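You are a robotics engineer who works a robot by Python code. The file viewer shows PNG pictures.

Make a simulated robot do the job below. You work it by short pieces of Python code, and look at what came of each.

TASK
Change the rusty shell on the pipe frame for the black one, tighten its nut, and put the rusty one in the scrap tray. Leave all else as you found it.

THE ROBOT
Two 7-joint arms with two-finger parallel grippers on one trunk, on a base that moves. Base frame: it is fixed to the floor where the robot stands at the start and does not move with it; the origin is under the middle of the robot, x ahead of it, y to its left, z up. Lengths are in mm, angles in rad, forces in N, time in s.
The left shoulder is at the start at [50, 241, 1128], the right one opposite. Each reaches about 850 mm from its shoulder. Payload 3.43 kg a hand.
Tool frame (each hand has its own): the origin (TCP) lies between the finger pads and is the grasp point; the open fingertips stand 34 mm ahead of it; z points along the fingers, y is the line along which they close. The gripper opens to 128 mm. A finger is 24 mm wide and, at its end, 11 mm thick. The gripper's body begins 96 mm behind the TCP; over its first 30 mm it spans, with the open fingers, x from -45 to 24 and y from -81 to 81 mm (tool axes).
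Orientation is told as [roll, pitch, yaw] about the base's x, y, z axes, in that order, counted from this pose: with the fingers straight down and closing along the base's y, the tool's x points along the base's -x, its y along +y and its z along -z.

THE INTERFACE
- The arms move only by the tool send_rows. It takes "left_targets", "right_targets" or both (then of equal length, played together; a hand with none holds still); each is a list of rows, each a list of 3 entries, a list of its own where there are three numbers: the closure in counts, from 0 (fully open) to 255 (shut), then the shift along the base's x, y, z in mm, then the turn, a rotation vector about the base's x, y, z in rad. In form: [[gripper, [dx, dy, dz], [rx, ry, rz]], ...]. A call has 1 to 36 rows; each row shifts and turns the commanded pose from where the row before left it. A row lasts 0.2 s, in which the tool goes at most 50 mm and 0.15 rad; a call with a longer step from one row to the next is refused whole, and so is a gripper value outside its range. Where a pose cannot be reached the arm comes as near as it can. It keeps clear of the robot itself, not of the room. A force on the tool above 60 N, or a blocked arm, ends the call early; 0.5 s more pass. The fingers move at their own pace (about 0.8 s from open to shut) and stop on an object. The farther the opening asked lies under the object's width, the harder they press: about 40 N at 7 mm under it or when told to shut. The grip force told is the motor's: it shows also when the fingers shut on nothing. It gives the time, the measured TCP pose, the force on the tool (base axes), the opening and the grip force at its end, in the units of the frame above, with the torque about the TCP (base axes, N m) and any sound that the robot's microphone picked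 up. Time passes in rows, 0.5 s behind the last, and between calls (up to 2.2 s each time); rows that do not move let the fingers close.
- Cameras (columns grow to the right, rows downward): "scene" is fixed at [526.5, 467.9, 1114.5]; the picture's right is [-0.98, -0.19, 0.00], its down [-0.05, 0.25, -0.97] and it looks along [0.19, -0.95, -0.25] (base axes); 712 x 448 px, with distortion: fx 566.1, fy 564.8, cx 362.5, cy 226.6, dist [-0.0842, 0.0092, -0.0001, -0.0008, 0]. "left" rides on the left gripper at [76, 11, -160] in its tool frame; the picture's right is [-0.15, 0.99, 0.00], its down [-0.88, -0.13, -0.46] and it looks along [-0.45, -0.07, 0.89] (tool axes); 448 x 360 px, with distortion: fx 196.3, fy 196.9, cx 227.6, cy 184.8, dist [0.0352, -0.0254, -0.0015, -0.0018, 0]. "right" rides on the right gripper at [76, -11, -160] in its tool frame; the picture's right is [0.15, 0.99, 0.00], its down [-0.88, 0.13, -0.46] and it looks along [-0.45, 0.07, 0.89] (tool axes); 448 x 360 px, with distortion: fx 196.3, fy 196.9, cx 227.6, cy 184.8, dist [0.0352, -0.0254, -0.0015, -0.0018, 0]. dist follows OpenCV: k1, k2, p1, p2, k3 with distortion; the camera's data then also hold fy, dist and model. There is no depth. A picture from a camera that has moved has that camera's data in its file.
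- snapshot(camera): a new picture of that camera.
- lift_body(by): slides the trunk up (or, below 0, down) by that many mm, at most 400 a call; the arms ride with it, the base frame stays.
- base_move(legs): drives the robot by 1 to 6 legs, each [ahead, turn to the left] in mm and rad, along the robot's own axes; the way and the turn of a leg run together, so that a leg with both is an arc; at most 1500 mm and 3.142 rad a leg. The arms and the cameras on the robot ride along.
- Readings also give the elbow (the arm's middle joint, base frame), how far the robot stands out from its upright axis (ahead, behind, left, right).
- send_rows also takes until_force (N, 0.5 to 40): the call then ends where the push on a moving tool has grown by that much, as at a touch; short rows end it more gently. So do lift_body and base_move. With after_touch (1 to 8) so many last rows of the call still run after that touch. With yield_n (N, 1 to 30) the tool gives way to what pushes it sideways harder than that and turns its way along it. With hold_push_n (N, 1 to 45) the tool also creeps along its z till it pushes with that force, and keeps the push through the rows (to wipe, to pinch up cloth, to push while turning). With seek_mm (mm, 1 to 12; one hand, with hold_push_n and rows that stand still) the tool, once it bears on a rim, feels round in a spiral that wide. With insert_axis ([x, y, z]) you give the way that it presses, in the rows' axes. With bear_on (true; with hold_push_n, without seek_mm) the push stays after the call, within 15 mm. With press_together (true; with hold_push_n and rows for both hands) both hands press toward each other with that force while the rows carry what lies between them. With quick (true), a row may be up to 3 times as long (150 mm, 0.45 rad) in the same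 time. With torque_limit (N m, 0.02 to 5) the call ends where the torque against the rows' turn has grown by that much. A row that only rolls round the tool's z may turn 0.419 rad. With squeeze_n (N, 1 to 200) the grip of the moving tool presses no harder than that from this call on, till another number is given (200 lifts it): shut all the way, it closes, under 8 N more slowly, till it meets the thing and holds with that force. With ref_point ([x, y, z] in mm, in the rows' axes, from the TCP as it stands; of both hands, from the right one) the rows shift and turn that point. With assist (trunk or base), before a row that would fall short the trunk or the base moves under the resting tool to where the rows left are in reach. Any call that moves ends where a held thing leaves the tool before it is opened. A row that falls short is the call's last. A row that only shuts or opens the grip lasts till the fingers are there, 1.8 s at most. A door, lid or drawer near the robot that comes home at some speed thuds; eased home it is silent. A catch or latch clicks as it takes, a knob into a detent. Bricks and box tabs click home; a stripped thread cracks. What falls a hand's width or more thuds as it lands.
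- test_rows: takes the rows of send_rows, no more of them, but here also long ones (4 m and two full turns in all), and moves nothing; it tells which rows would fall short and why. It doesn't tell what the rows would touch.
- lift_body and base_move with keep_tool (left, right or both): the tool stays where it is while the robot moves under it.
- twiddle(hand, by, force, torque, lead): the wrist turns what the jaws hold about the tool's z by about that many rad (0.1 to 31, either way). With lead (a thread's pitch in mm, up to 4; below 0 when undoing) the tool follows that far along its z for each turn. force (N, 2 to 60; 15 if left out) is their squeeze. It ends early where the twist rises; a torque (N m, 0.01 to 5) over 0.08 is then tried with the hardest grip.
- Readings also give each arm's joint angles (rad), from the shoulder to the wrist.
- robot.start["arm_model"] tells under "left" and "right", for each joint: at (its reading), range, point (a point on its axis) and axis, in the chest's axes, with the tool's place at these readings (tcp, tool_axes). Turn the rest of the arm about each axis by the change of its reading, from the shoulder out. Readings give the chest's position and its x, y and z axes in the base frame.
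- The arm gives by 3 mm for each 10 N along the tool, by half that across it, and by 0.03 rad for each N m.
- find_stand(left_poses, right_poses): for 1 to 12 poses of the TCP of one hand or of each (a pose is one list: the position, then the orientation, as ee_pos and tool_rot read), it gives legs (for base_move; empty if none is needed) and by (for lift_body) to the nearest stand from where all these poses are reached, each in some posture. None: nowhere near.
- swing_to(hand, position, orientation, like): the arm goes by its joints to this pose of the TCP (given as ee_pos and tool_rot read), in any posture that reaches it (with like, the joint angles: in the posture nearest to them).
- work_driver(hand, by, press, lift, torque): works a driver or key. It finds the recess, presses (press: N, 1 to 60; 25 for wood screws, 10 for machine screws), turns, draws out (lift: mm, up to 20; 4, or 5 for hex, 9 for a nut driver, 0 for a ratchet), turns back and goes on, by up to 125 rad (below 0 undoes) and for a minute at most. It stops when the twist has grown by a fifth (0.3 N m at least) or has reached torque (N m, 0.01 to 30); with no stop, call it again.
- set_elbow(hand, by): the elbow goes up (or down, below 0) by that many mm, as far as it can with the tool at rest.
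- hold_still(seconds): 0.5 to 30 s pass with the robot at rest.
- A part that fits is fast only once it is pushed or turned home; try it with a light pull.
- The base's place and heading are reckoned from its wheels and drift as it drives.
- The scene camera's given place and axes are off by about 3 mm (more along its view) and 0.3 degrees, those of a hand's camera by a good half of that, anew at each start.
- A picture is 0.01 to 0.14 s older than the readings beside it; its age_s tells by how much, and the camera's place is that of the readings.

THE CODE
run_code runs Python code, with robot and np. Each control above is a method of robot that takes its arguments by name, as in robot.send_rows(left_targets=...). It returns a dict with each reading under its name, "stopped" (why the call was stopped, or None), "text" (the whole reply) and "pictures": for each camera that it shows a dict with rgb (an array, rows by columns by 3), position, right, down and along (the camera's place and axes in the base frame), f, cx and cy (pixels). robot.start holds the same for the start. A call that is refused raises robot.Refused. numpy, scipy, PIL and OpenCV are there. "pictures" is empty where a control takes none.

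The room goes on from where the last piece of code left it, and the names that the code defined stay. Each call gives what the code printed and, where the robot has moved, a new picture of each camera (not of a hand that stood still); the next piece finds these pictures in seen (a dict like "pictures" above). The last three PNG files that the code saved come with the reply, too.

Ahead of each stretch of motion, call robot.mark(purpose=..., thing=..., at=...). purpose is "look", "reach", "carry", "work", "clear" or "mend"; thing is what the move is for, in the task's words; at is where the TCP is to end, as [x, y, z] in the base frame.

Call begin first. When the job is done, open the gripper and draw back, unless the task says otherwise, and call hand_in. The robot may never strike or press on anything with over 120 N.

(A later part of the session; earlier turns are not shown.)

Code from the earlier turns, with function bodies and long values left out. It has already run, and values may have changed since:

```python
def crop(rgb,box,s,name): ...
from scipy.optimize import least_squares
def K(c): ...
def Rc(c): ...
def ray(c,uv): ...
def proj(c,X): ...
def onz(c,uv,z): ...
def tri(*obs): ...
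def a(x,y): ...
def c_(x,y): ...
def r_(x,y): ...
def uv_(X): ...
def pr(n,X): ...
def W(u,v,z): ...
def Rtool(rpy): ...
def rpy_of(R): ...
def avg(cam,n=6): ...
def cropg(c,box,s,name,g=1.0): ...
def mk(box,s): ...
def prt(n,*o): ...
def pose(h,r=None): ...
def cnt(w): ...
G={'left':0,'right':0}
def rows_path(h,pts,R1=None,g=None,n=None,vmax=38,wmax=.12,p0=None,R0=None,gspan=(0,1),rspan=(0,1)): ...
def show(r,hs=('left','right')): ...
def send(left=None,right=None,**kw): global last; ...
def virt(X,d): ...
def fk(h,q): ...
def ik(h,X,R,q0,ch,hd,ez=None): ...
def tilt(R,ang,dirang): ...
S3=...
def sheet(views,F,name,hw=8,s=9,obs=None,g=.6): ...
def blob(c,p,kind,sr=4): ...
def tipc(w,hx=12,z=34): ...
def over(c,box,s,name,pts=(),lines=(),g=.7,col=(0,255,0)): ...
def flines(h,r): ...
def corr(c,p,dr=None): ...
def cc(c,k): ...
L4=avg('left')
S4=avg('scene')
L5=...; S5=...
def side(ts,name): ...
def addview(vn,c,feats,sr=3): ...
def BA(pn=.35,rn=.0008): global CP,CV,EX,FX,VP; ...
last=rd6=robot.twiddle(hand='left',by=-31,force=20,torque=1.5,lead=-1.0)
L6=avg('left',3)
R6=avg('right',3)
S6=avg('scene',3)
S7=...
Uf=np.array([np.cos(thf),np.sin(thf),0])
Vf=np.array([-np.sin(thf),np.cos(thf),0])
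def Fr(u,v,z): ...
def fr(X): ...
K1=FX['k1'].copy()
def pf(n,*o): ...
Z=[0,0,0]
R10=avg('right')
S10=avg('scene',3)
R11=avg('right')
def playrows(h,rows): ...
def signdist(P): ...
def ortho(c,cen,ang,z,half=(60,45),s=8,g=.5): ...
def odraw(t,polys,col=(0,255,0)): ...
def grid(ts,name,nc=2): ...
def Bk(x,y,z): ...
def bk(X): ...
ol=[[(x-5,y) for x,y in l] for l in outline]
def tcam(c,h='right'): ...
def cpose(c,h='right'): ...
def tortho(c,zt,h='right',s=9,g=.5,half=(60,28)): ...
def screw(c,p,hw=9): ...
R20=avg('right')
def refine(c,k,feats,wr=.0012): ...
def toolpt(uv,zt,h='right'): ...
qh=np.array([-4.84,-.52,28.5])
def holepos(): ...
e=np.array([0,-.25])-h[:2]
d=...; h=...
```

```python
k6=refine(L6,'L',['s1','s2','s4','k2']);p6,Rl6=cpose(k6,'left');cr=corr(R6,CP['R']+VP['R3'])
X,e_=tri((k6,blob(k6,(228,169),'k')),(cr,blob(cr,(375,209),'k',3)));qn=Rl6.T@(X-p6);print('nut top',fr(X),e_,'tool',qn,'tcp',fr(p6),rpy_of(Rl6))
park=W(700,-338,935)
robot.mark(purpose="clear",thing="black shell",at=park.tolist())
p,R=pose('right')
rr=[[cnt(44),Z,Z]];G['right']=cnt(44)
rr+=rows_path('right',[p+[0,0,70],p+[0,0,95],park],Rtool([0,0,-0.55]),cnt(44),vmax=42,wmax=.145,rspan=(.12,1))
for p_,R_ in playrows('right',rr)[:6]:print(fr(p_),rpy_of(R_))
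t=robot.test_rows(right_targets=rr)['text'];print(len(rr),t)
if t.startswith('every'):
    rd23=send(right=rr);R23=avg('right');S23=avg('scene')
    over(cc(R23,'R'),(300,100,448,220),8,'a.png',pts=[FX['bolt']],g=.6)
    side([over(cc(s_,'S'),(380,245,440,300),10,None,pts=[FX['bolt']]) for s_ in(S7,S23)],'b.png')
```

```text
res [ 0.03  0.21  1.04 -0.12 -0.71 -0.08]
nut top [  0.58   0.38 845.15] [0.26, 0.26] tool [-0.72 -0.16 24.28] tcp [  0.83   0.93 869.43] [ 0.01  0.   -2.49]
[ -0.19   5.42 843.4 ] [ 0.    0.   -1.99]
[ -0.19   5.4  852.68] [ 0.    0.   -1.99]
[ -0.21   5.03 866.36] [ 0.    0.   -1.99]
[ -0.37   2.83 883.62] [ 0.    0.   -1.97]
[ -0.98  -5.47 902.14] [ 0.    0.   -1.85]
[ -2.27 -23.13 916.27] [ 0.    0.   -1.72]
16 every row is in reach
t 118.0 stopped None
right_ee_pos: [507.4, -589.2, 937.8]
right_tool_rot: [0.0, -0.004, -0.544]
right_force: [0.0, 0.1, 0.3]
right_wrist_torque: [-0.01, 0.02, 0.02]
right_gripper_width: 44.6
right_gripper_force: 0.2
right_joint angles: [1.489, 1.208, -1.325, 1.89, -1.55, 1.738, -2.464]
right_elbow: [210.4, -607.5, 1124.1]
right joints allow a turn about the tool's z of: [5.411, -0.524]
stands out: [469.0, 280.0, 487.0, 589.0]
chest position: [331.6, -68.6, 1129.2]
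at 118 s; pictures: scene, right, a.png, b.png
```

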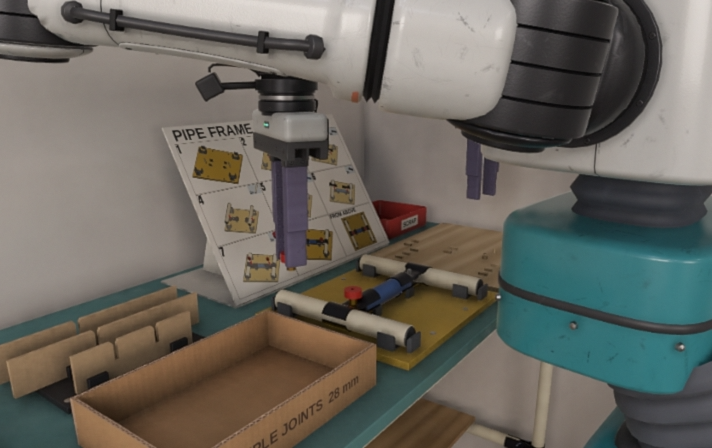

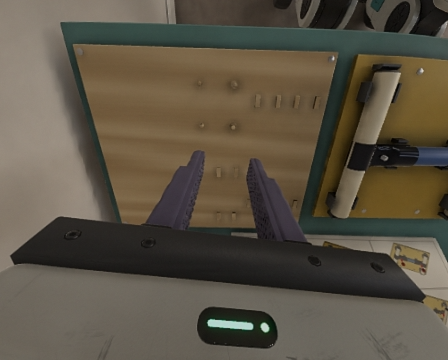

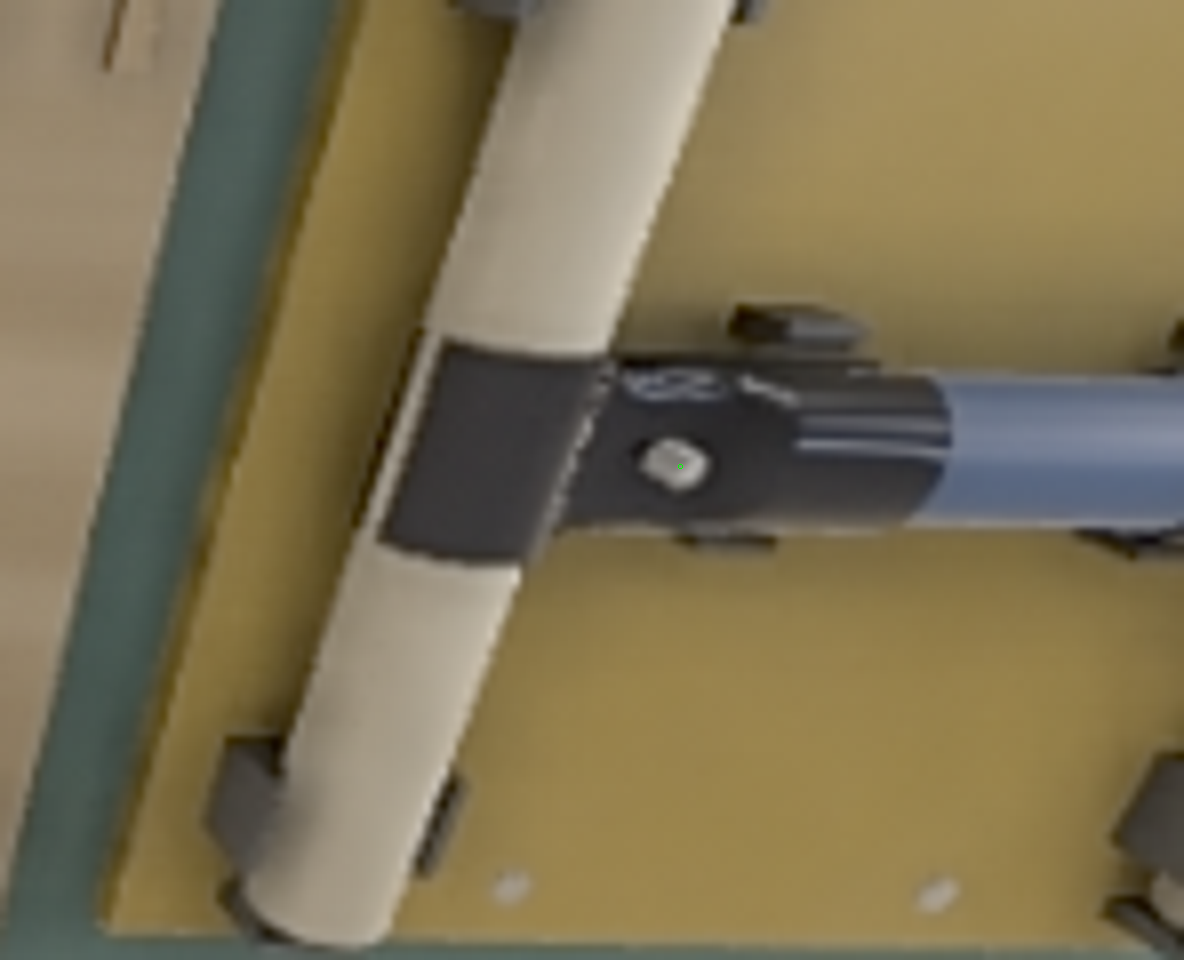

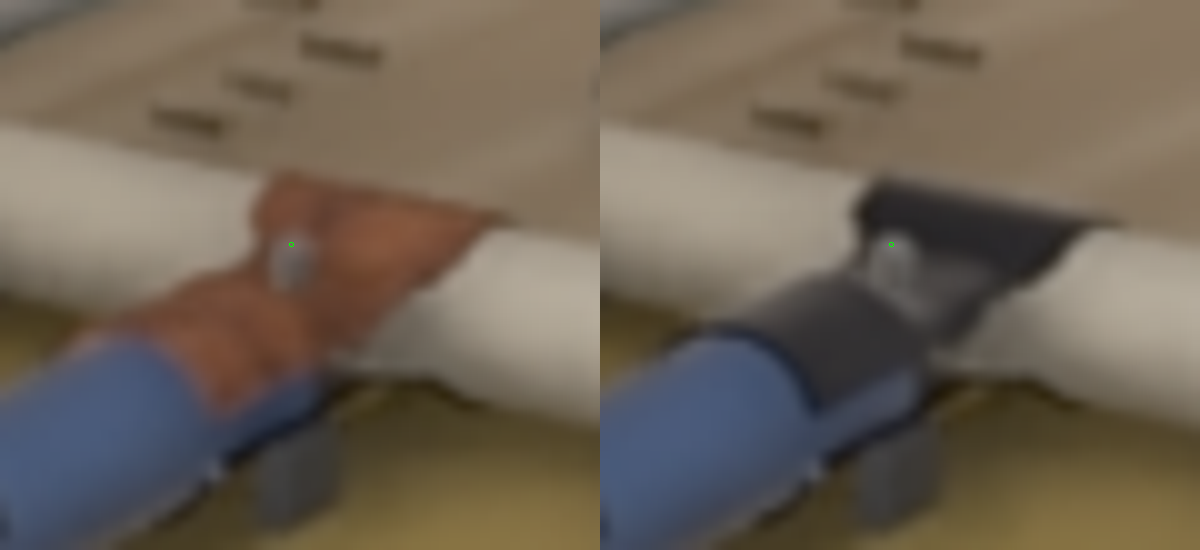

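```python
Rn=Rtool([0,0,-2.496]);bolt=FX['bolt'];tn=np.array([bolt[0],bolt[1],0])-Rn@np.r_[qn[:2],0]+[0,0,874]
p,R=pose('left')
rows=rows_path('left',[tn+[0,0,60],tn+[0,0,35],tn],Rn,255,vmax=40)
for p_,R_ in playrows('left',rows):print(fr(p_))
t=robot.test_rows(left_targets=rows)['text'];print(t)
def nutpos():
    c=avg('left',4);k=refine(c,'L',['s1','s2','s4']);p,R=cpose(k,'left')
    uv=blob(c,(228,169),'k');q=toolpt(uv,qn[2],'left')
    top=p+R@q;bot=p+R@(q+[0,0,21.7]);print('uv',uv,'top',fr(top),'bottom',fr(bot),rpy_of(R)*1000);return fr(bot),c,top,bot
if t.startswith('every'):
    robot.mark(purpose="carry",thing="nut",at=(tn-[0,0,8]).tolist())
    rd24=send(left=rows);h,L24,top,bot=nutpos();R24=avg('right');S24=avg('scene')
    print(blob(L6,(228,169),'k'))
    kr=refine(R24,'R',['s1','s3'])
    over(kr,(350,120,448,200),10,'a.png',pts=[bolt,top,bot],g=.6)
    side([over(cc(s_,'S'),(390,245,430,290),15,None,pts=[bolt]) for s_ in(S6,S24)],'b.png')
```

```text
[  9.23 247.97 937.26]
[  8.37 223.34 936.75]
[  7.27 191.88 935.8 ]
[  6.01 155.89 934.19]
[  4.67 117.68 931.57]
[  3.34  79.6  927.43]
[  2.1   44.22 920.77]
[  1.08  15.13 909.11]
[  0.6    1.41 889.48]
[  0.57   0.44 874.  ]
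every row is in reach
t 120.5 stopped None
left_ee_pos: [618.1, -386.5, 874.2]
left_tool_rot: [0.002, -0.005, -2.493]
left_force: [0.2, 0.4, -0.1]
left_wrist_torque: [0.0, -0.01, 0.01]
left_gripper_width: 23.4
left_gripper_force: 19.0
left_joint angles: [1.621, -0.159, -1.691, 1.293, -1.487, 1.456, 2.639]
left_elbow: [724.8, -104.4, 1142.5]
left joints allow a turn about the tool's z of: [5.585, -0.349]
stands out: [479.0, 280.0, 299.0, 589.0]
chest position: [331.6, -68.5, 1129.2]
res [-0.14  0.15  0.14 -0.17]
uv [228.28 169.08] top [  1.13  -0.76 849.86] bottom [  1.14  -0.85 828.16] [    2.66    -2.97 -2491.49]
[228.24 169.12]
res [-0.42  0.24  0.74 -0.48]
at 120 s; pictures: scene, left, a.png, b.png
```

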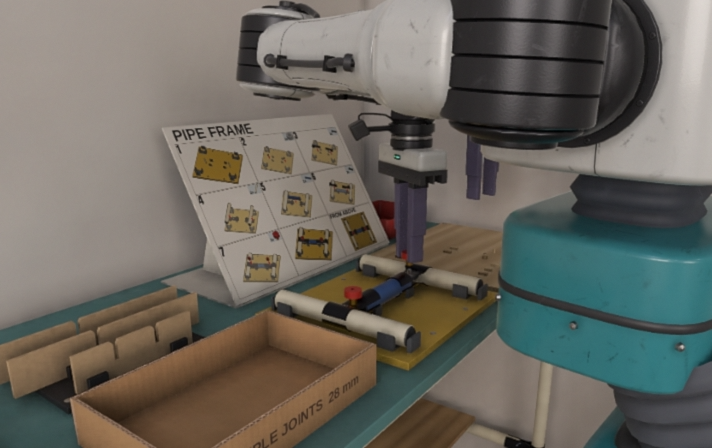

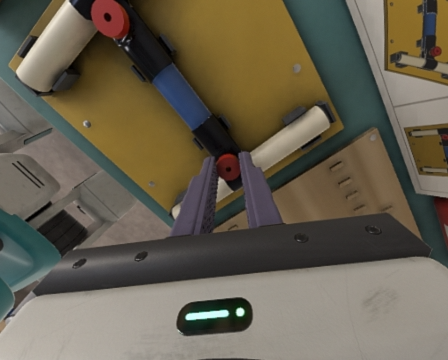

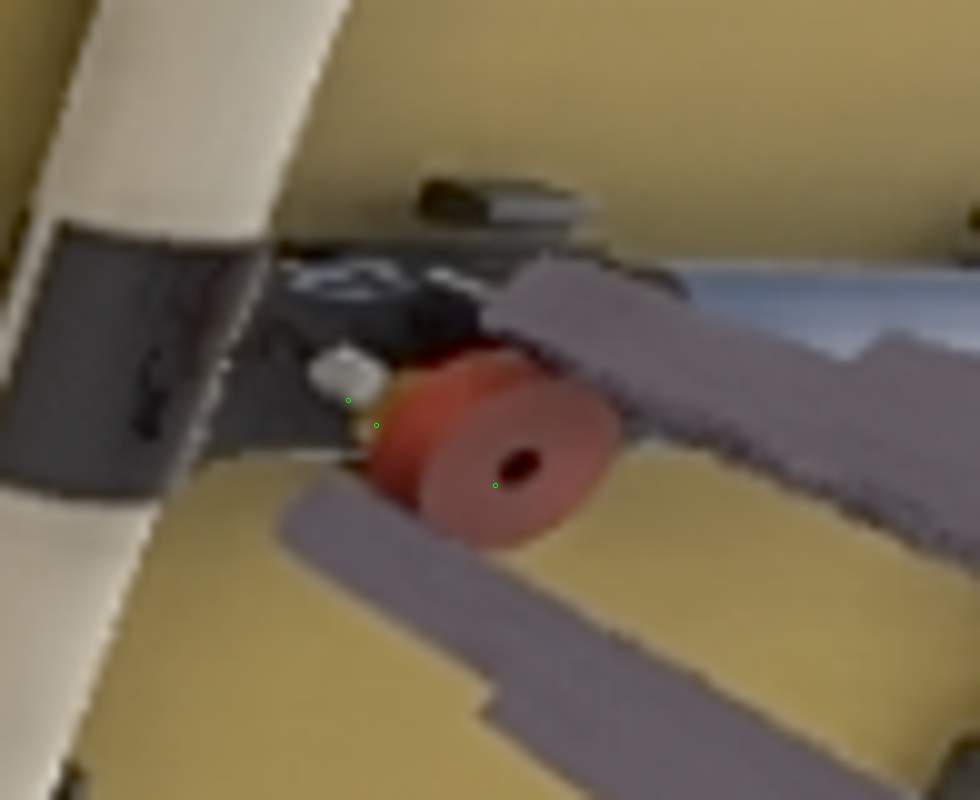

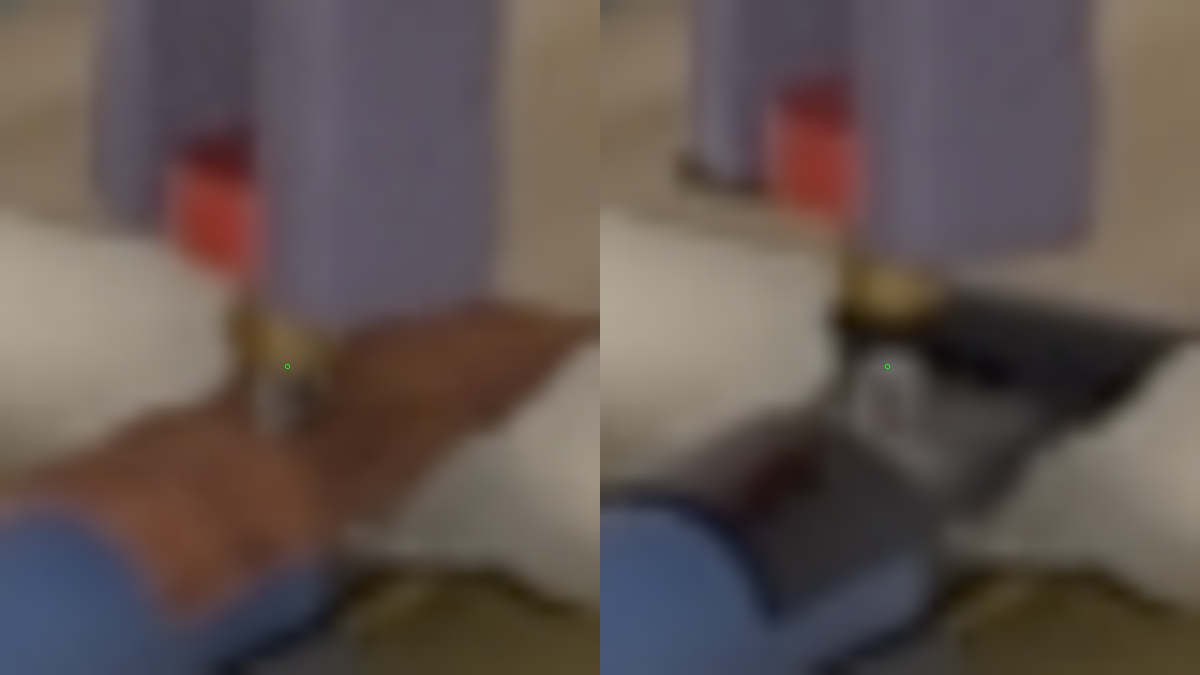

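```python
kr=refine(R23,'R',['s1','s3','s4']);print(proj(kr,bolt),mk((300,100),8)(682,467));kr['rgb']=R24['rgb']
uvr=blob(kr,(401.5,166),'k');print(fr(onz(kr,uvr,top[2])))
kl=refine(L24,'L',['s1','s2','s4','k2']);print(fr(tri((kr,uvr),(kl,(228.28,169.08)))[0]))
est=(fr(onz(kr,uvr,top[2]))[:2]+h[:2])/2;print(est)
d=-(Uf*est[0]+Vf*est[1])*.8
rows=[[255,(d+[0,0,-2.5]).tolist(),Z],[255,[0,0,-2],Z]]+[[255,[0,0,-1],Z]]*8
rd25=send(left=rows,until_force=3.5);h,L25,top,bot=nutpos();R25=avg('right');S25=avg('scene')
kr['rgb']=R25['rgb'];uvr=blob(kr,proj(kr,top)[0],'k');print(fr(onz(kr,uvr,top[2])))
over(kr,(350,120,448,200),10,'a.png',pts=[bolt,top,bot],g=.6)
side([over(cc(s_,'S'),(390,245,430,290),15,None,pts=[bolt]) for s_ in(S5,S25)],'b.png')
```

```text
res [ 0.08  0.82 -0.17  1.73  0.43 -3.12]
[[383.91 161.67]] (384.75, 157.875)
[ -4.94   0.24 849.86]
res [ 0.14  0.27 -0.35 -0.74  0.15  0.32]
[ -2.5    0.43 848.46]
[-1.9 -0.3]
t 122.7 stopped stopped in row 9 (left hand): the force on the tool changed by as much as was asked; the commanded pose now lies on the row's line, as far along as the tool got
left_ee_pos: [621.1, -385.7, 866.5]
left_tool_rot: [0.003, -0.005, -2.495]
left_force: [-0.1, -0.1, 0.6]
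left_wrist_torque: [0.03, -0.02, -0.01]
left_gripper_width: 23.4
left_gripper_force: 19.4
left_joint angles: [1.609, -0.159, -1.702, 1.29, -1.497, 1.445, 2.634]
left_elbow: [723.9, -106.5, 1135.4]
left joints allow a turn about the tool's z of: [5.585, -0.349]
stands out: [481.0, 280.0, 299.0, 589.0]
chest position: [331.7, -68.5, 1129.2]
stopped in row 9 (left hand): the force on the tool changed by as much as was asked; the commanded pose now lies on the row's line, as far along as the tool got
res [-0.16  0.04  0.12 -0.09]
uv [228.29 169.06] top [  2.24   0.16 842.36] bottom [  2.26   0.03 820.66] [    3.59    -4.74 -2492.51]
[ -2.91   1.55 842.36]
at 123 s; pictures: scene, left, a.png, b.png
```

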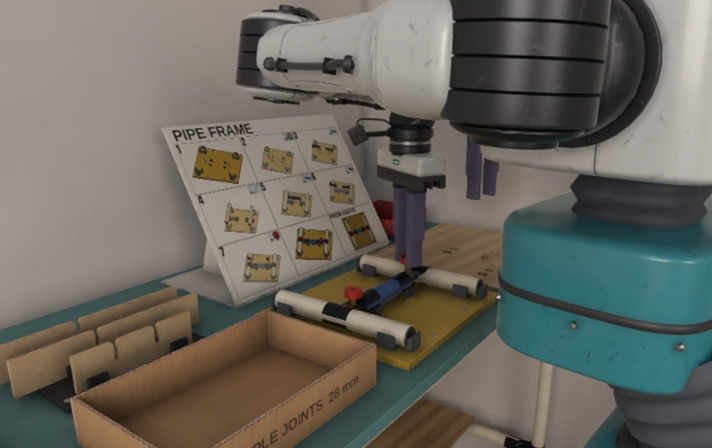

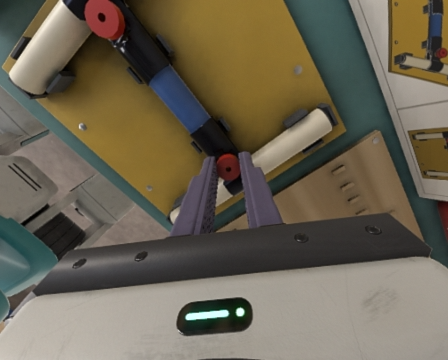

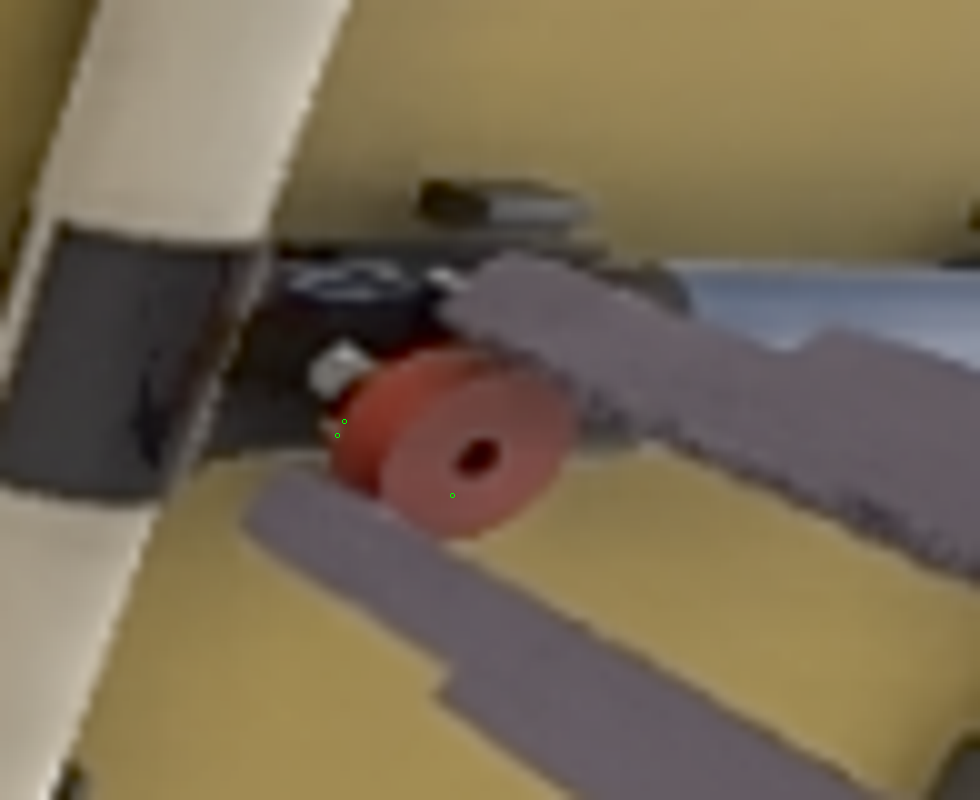

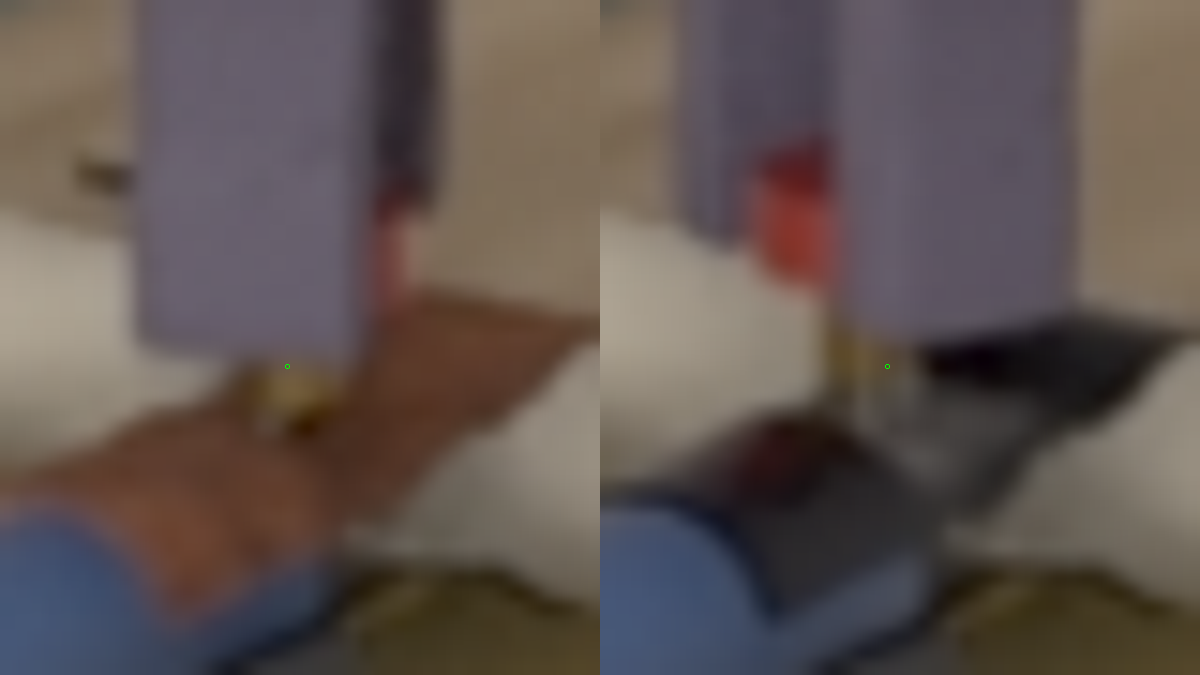

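```python
def rcheck(c,top):
    k=cc(R23,'R');k['rgb']=c['rgb'];off=np.array([384.75,157.875])-proj(k,bolt)[0]
    uv=blob(k,proj(k,top)[0]+off,'k')-off;print('off',off,'right cam',fr(onz(k,uv,top[2])));return k
rcheck(R25,top);rcheck(R24,Fr(1,-.8,849.86))
k=refine(L6,'L',['s1','s2','s4']);p,R=cpose(k,'left');q=toolpt((228.24,169.12),qn[2],'left');print('as it came off',fr(p+R@q),fr(p+R@(q+[0,0,21.7])))
for c in(L4,L5):
    k=refine(c,'L',['s1','s2','k2'] if c is L4 else ['s2','s3','s4','k2']);uv=blob(k,proj(k,K1+[0,0,0 if c is L4 else 5])[0],'k')
    print([fr(onz(k,uv,z)) for z in((835.5,) if c is L4 else (840,841,842))])
print(fr(pose('left',rd6)[0]),fr(pose('left',rd24)[0]),fr(pose('left',rd25)[0]))
```

```text
off [0.19 0.02] right cam [  3.08   3.45 842.36]
off [0.19 0.02] right cam [  1.07   2.4  849.86]
res [-0.27  0.22  0.26 -0.22]
as it came off [  0.55  -0.47 844.04] [  0.72  -0.46 822.34]
res [ 0.17 -0.01  0.14 -0.27 -0.32  0.28]
[array([ -0.08,  -0.13, 835.5 ])]
res [ 1.33 -1.48  0.24  0.26 -1.14  0.7 ]
[array([  0.34,   0.24, 840.  ]), array([  0.73,   0.33, 841.  ]), array([  1.13,   0.42, 842.  ])]
[  1.45  -0.96 867.6 ] [  1.49  -0.07 874.2 ] [  3.91   1.88 866.5 ]
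at 123 s; pictures: none, as the robot has not moved
```

```python
robot.mark(purpose="mend",thing="nut",at=(tn-[0,0,8]).tolist())
d=-(Uf*2.2+Vf*.5)
r=send(left=[[255,(d+[0,0,.6]).tolist(),Z]]);h,L26,top,bot=nutpos()
e=np.array([.1,-.3])-h[:2];d=(Uf*e[0]+Vf*e[1])*.8
rows=[[255,(d+[0,0,-.3]).tolist(),Z]]+[[255,[0,0,-.7],Z]]*7
rd26=send(left=rows,until_force=5);h,L26,top,bot=nutpos();R26=avg('right');S26=avg('scene')
kr=rcheck(R26,top)
over(kr,(350,120,448,200),10,'a.png',pts=[bolt,top,bot],g=.6)
side([over(cc(s_,'S'),(390,245,430,290),15,None,pts=[bolt]) for s_ in(S5,S26)],'b.png')
```

```text
t 123.2 stopped None
left_ee_pos: [618.5, -386.5, 866.0]
left_tool_rot: [0.003, -0.004, -2.493]
left_force: [-0.2, -0.6, -0.6]
left_wrist_torque: [0.04, 0.02, 0.03]
left_gripper_width: 23.4
left_gripper_force: 19.0
left_joint angles: [1.609, -0.159, -1.702, 1.297, -1.497, 1.443, 2.642]
left_elbow: [723.9, -106.5, 1135.4]
left joints allow a turn about the tool's z of: [5.585, -0.349]
stands out: [478.0, 280.0, 299.0, 589.0]
chest position: [331.7, -68.6, 1129.2]
res [-0.05  0.12  0.08 -0.13]
uv [228.26 169.07] top [  1.44  -0.54 840.79] bottom [  1.47  -0.61 819.09] [    2.9     -1.84 -2494.26]
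t 125.1 stopped stopped in row 7 (left hand): the force on the tool changed by as much as was asked; the commanded pose now lies on the row's line, as far along as the tool got
left_ee_pos: [617.5, -386.4, 864.3]
left_tool_rot: [0.007, -0.009, -2.495]
left_force: [-0.3, -4.3, 0.0]
left_wrist_torque: [0.05, 0.02, -0.01]
left_gripper_width: 23.4
left_gripper_force: 18.8
left_joint angles: [1.606, -0.154, -1.705, 1.306, -1.503, 1.435, 2.648]
left_elbow: [723.6, -101.3, 1137.4]
left joints allow a turn about the tool's z of: [5.585, -0.349]
stands out: [478.0, 280.0, 299.0, 590.0]
chest position: [331.7, -68.8, 1129.2]
stopped in row 7 (left hand): the force on the tool changed by as much as was asked; the commanded pose now lies on the row's line, as far along as the tool got
res [-0.23  0.3   0.21 -0.3 ]
uv [228.22 169.08] top [  0.82  -0.12 838.98] bottom [  0.88  -0.33 817.29] [    6.9     -6.91 -2491.19]
off [0.19 0.02] right cam [  0.92   3.54 838.98]
at 125 s; pictures: scene, a.png, b.png
```

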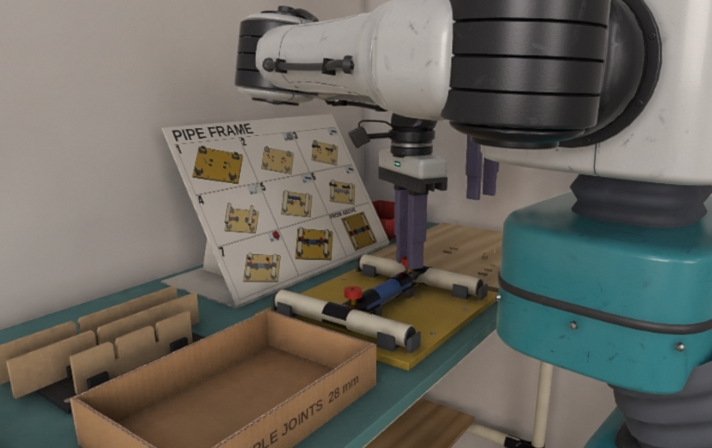

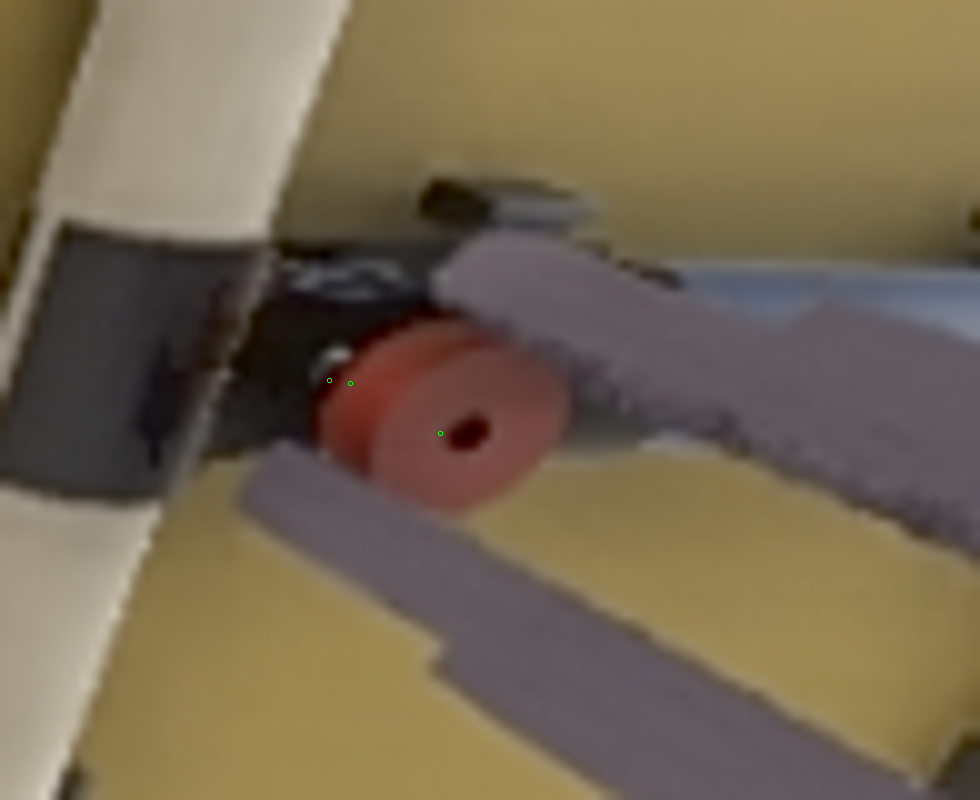

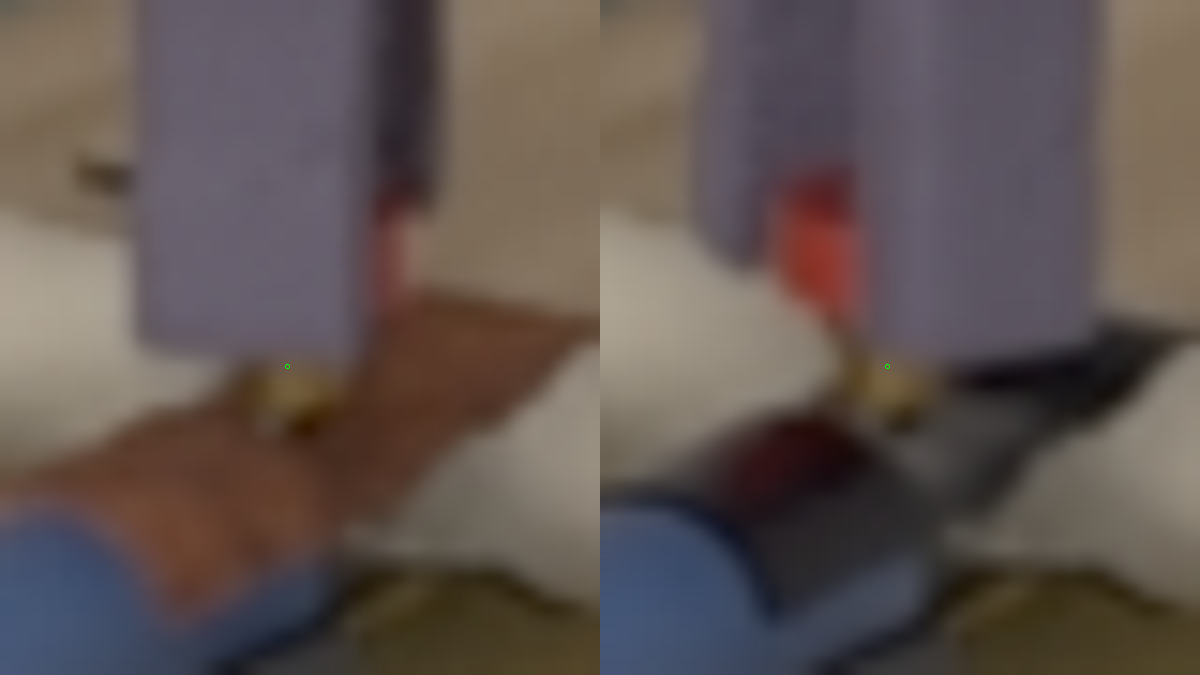

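```python
robot.mark(purpose="work",thing="nut",at=[617,-386,859])
p,R=pose('left')
rows=[[255,[0,-.5,0],Z]]+[[255,Z,[0,0,-a_]] for a_ in [.15,.25]+[.33]*11+[.15]]
t=robot.test_rows(left_targets=rows)['text'];print(t)
try:
    rd27=send(left=rows,hold_push_n=4,torque_limit=.25)
except robot.Refused as ex:
    print(ex)
L27=avg('left',4);R27=avg('right');S27=avg('scene')
kr=cc(R23,'R')
for c in(R26,R27):
    kr['rgb']=c['rgb'];uv=blob(kr,(396,163),'k');print(uv)
over(kr,(350,120,448,200),10,'a.png',pts=[K1],g=.6)
side([over(cc(s_,'S'),(390,245,430,290),15,None,pts=[bolt]) for s_ in(S26,S27)],'b.png')
```

```text
every row is in reach
t 128.5 stopped None
left_ee_pos: [617.8, -386.3, 863.7]
left_tool_rot: [-0.001, -0.004, -0.394]
left_force: [0.6, -1.5, 3.4]
left_wrist_torque: [-0.11, -0.03, 0.02]
left_gripper_width: 23.4
left_gripper_force: 19.2
left_joint angles: [1.569, -0.159, -1.665, 1.292, -1.55, 1.477, -1.539]
left_elbow: [721.2, -108.7, 1126.9]
left joints allow a turn about the tool's z of: [1.396, -4.538]
stands out: [468.0, 280.0, 299.0, 589.0]
chest position: [331.5, -68.4, 1129.3]
[396.29 162.98]
[397.99 162.21]
at 128 s; pictures: scene, left, a.png, b.png
```

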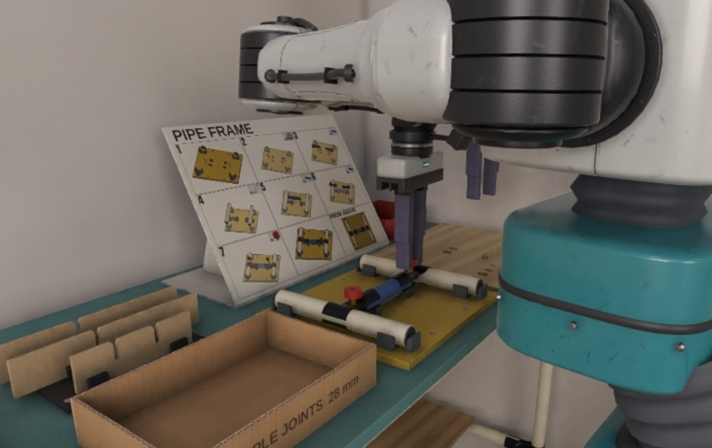

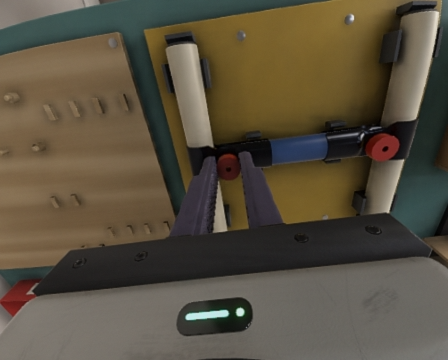

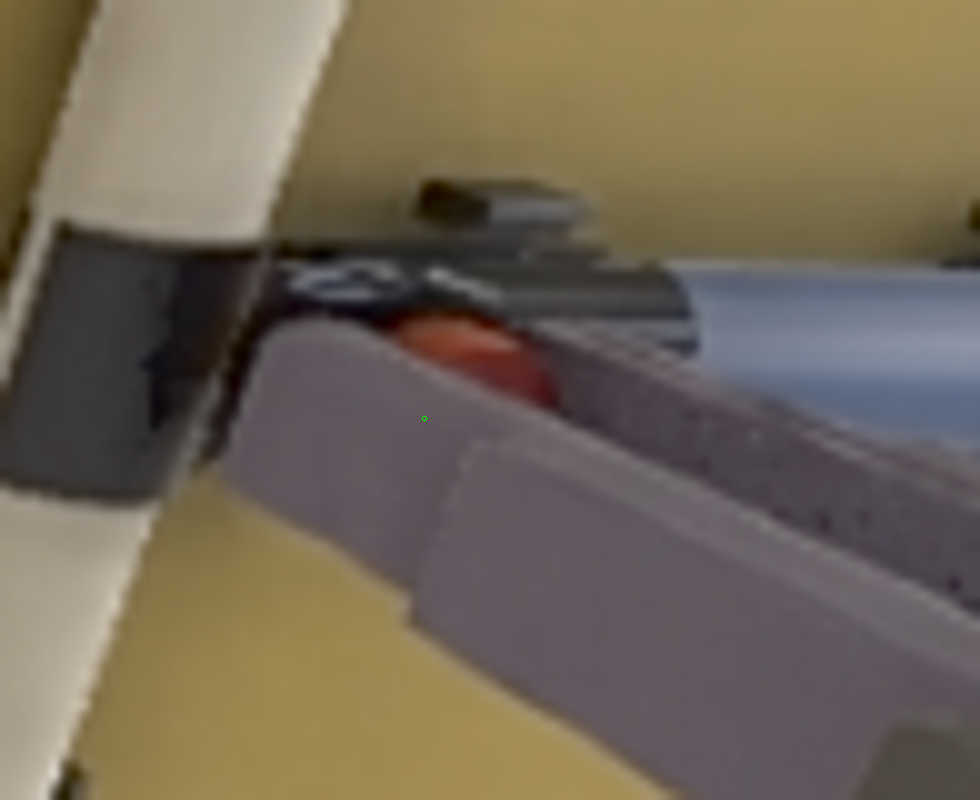

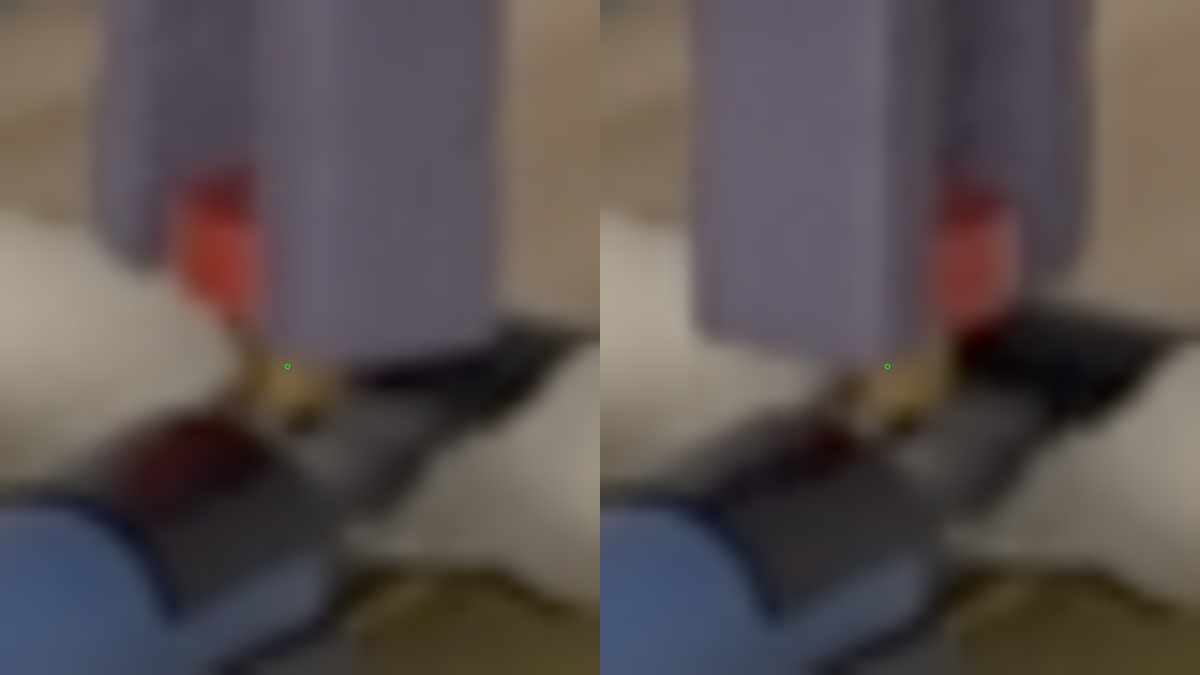

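```python
last=rd28=robot.twiddle(hand='left',by=31,force=18,torque=1.0,lead=1.0);show(last,['left'])
L28=avg('left',4);R28=avg('right');S28=avg('scene')
kr=cc(R23,'R');kr['rgb']=R28['rgb']
over(kr,(350,120,448,200),10,'a.png',pts=[K1],g=.6)
side([over(cc(s_,'S'),(390,245,430,290),15,None,pts=[K1]) for s_ in(S4,S28)],'b.png')
over(cc(L28,'L'),(170,115,290,215),8,'c.png',pts=[K1])
```

```text
t 188.5 stopped None
left_ee_pos: [616.9, -387.1, 860.6]
left_tool_rot: [-0.008, -0.001, -1.448]
left_force: [0.7, 0.5, 0.5]
left_mean force: [-0.24, 0.42, -1.01]
left_wrist_torque: [-0.01, -0.01, -0.01]
left_gripper_width: 36.5
left_gripper_force: 0.0
left_joint angles: [1.56, -0.157, -1.665, 1.283, -1.548, 1.473, -2.602]
left_elbow: [721.3, -104.0, 1120.7]
stands out: [477.0, 280.0, 299.0, 589.0]
chest position: [331.7, -68.6, 1129.3]
fingers rolled: 26.18
strokes: 9
at 189 s; pictures: scene, left, a.png, b.png, c.png
```

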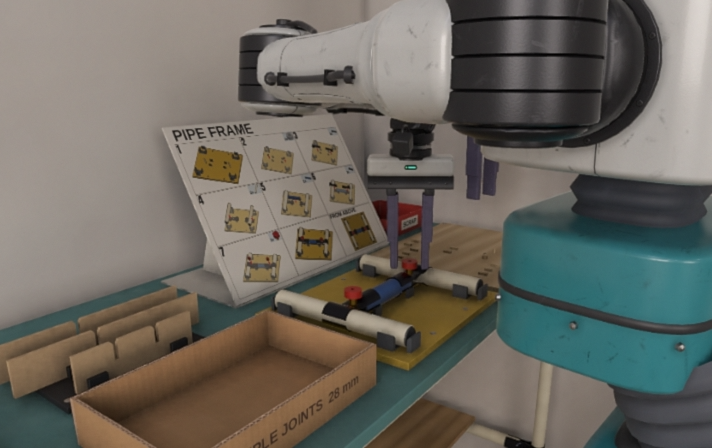

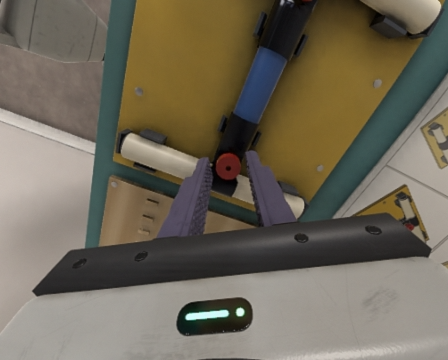

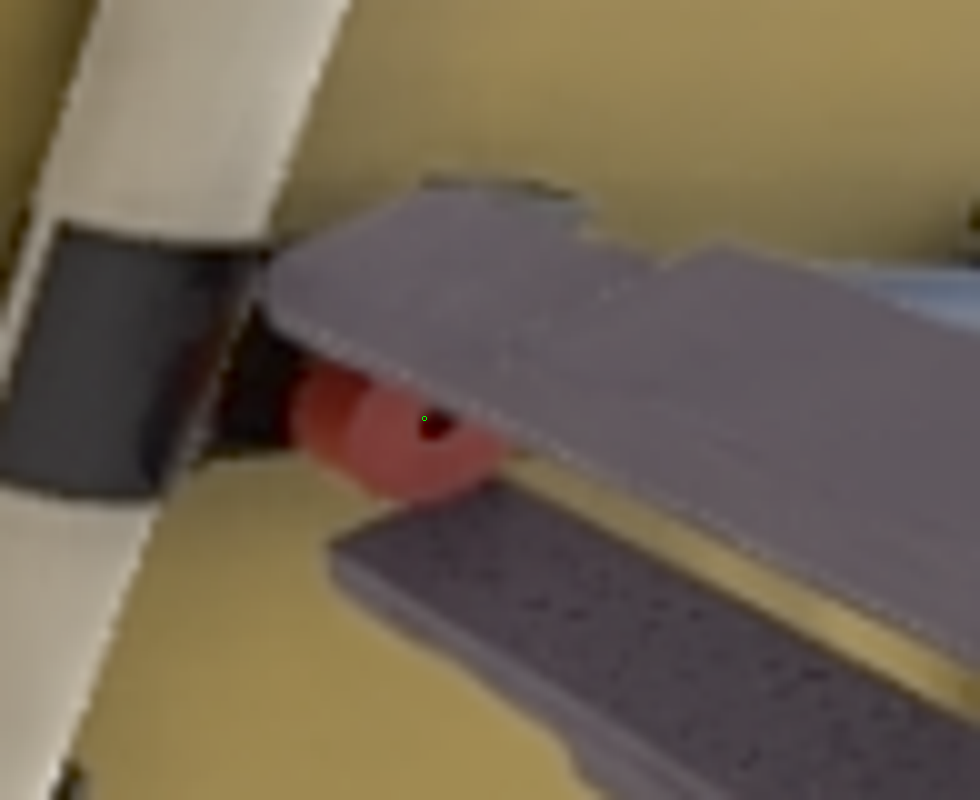

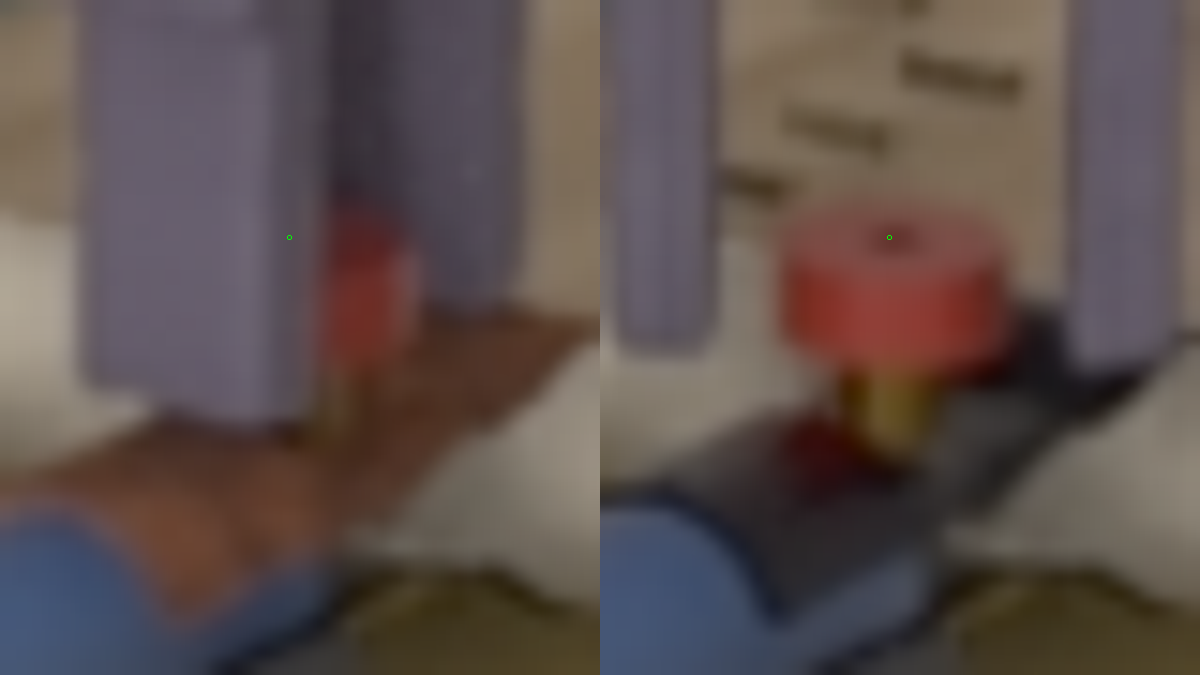

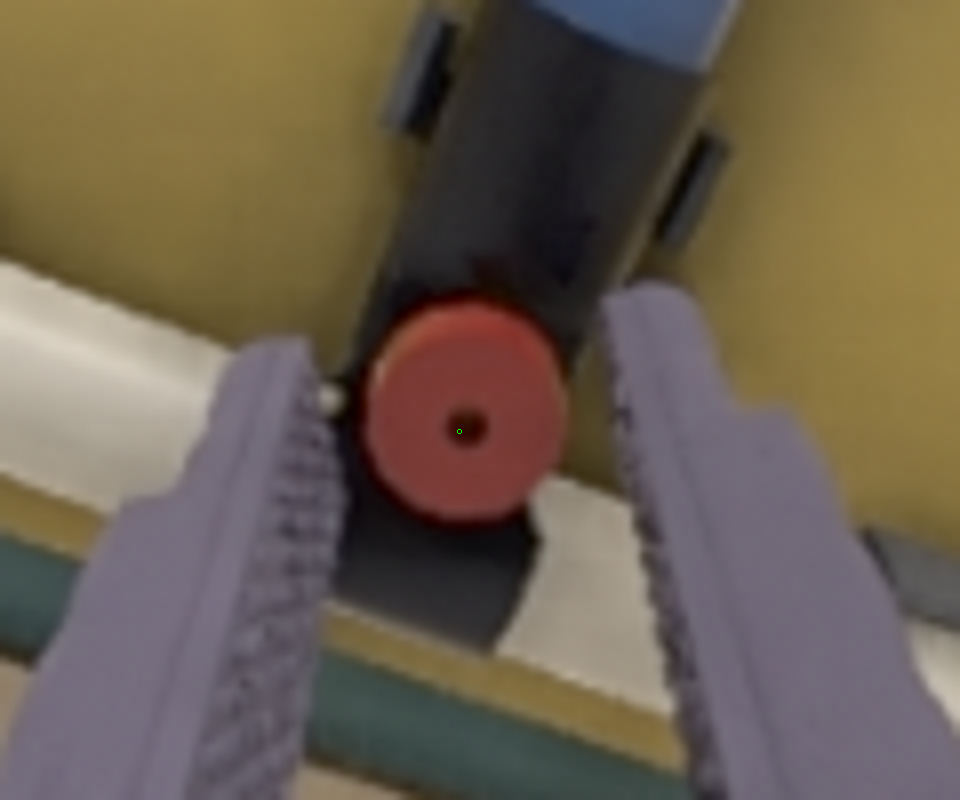

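```python
last=rd29=robot.twiddle(hand='left',by=12,force=18,torque=1.0,lead=1.0);show(last,['left'])
L29=avg('left',4);R29=avg('right');S29=avg('scene')
kr=cc(R23,'R');kr['rgb']=R29['rgb']
over(kr,(350,120,448,200),10,'a.png',pts=[K1],g=.6)
side([over(cc(s_,'S'),(390,245,430,290),15,None,pts=[K1]) for s_ in(S3,S29)],'b.png')
over(cc(L29,'L'),(170,115,290,215),8,'c.png',pts=[K1])
```

```text
t 214.9 stopped it turns too hard, or the strokes slip, at about 0.43 N m
left_ee_pos: [618.1, -386.5, 859.0]
left_tool_rot: [0.006, 0.007, 1.223]
left_force: [-0.4, 0.6, 0.0]
left_mean force: [-0.27, -0.52, -0.06]
left_wrist_torque: [0.01, -0.01, 0.02]
left_gripper_width: 37.1
left_gripper_force: 0.2
left_joint angles: [1.569, -0.159, -1.681, 1.288, -1.536, 1.459, 0.073]
left_elbow: [722.1, -105.9, 1125.0]
stands out: [479.0, 280.0, 299.0, 589.0]
chest position: [331.7, -68.5, 1129.2]
fingers rolled: 3.368
strokes: 5
stopped: it turns too hard, or the strokes slip, at about 0.43 N m
at 215 s; pictures: scene, left, a.png, b.png, c.png
```

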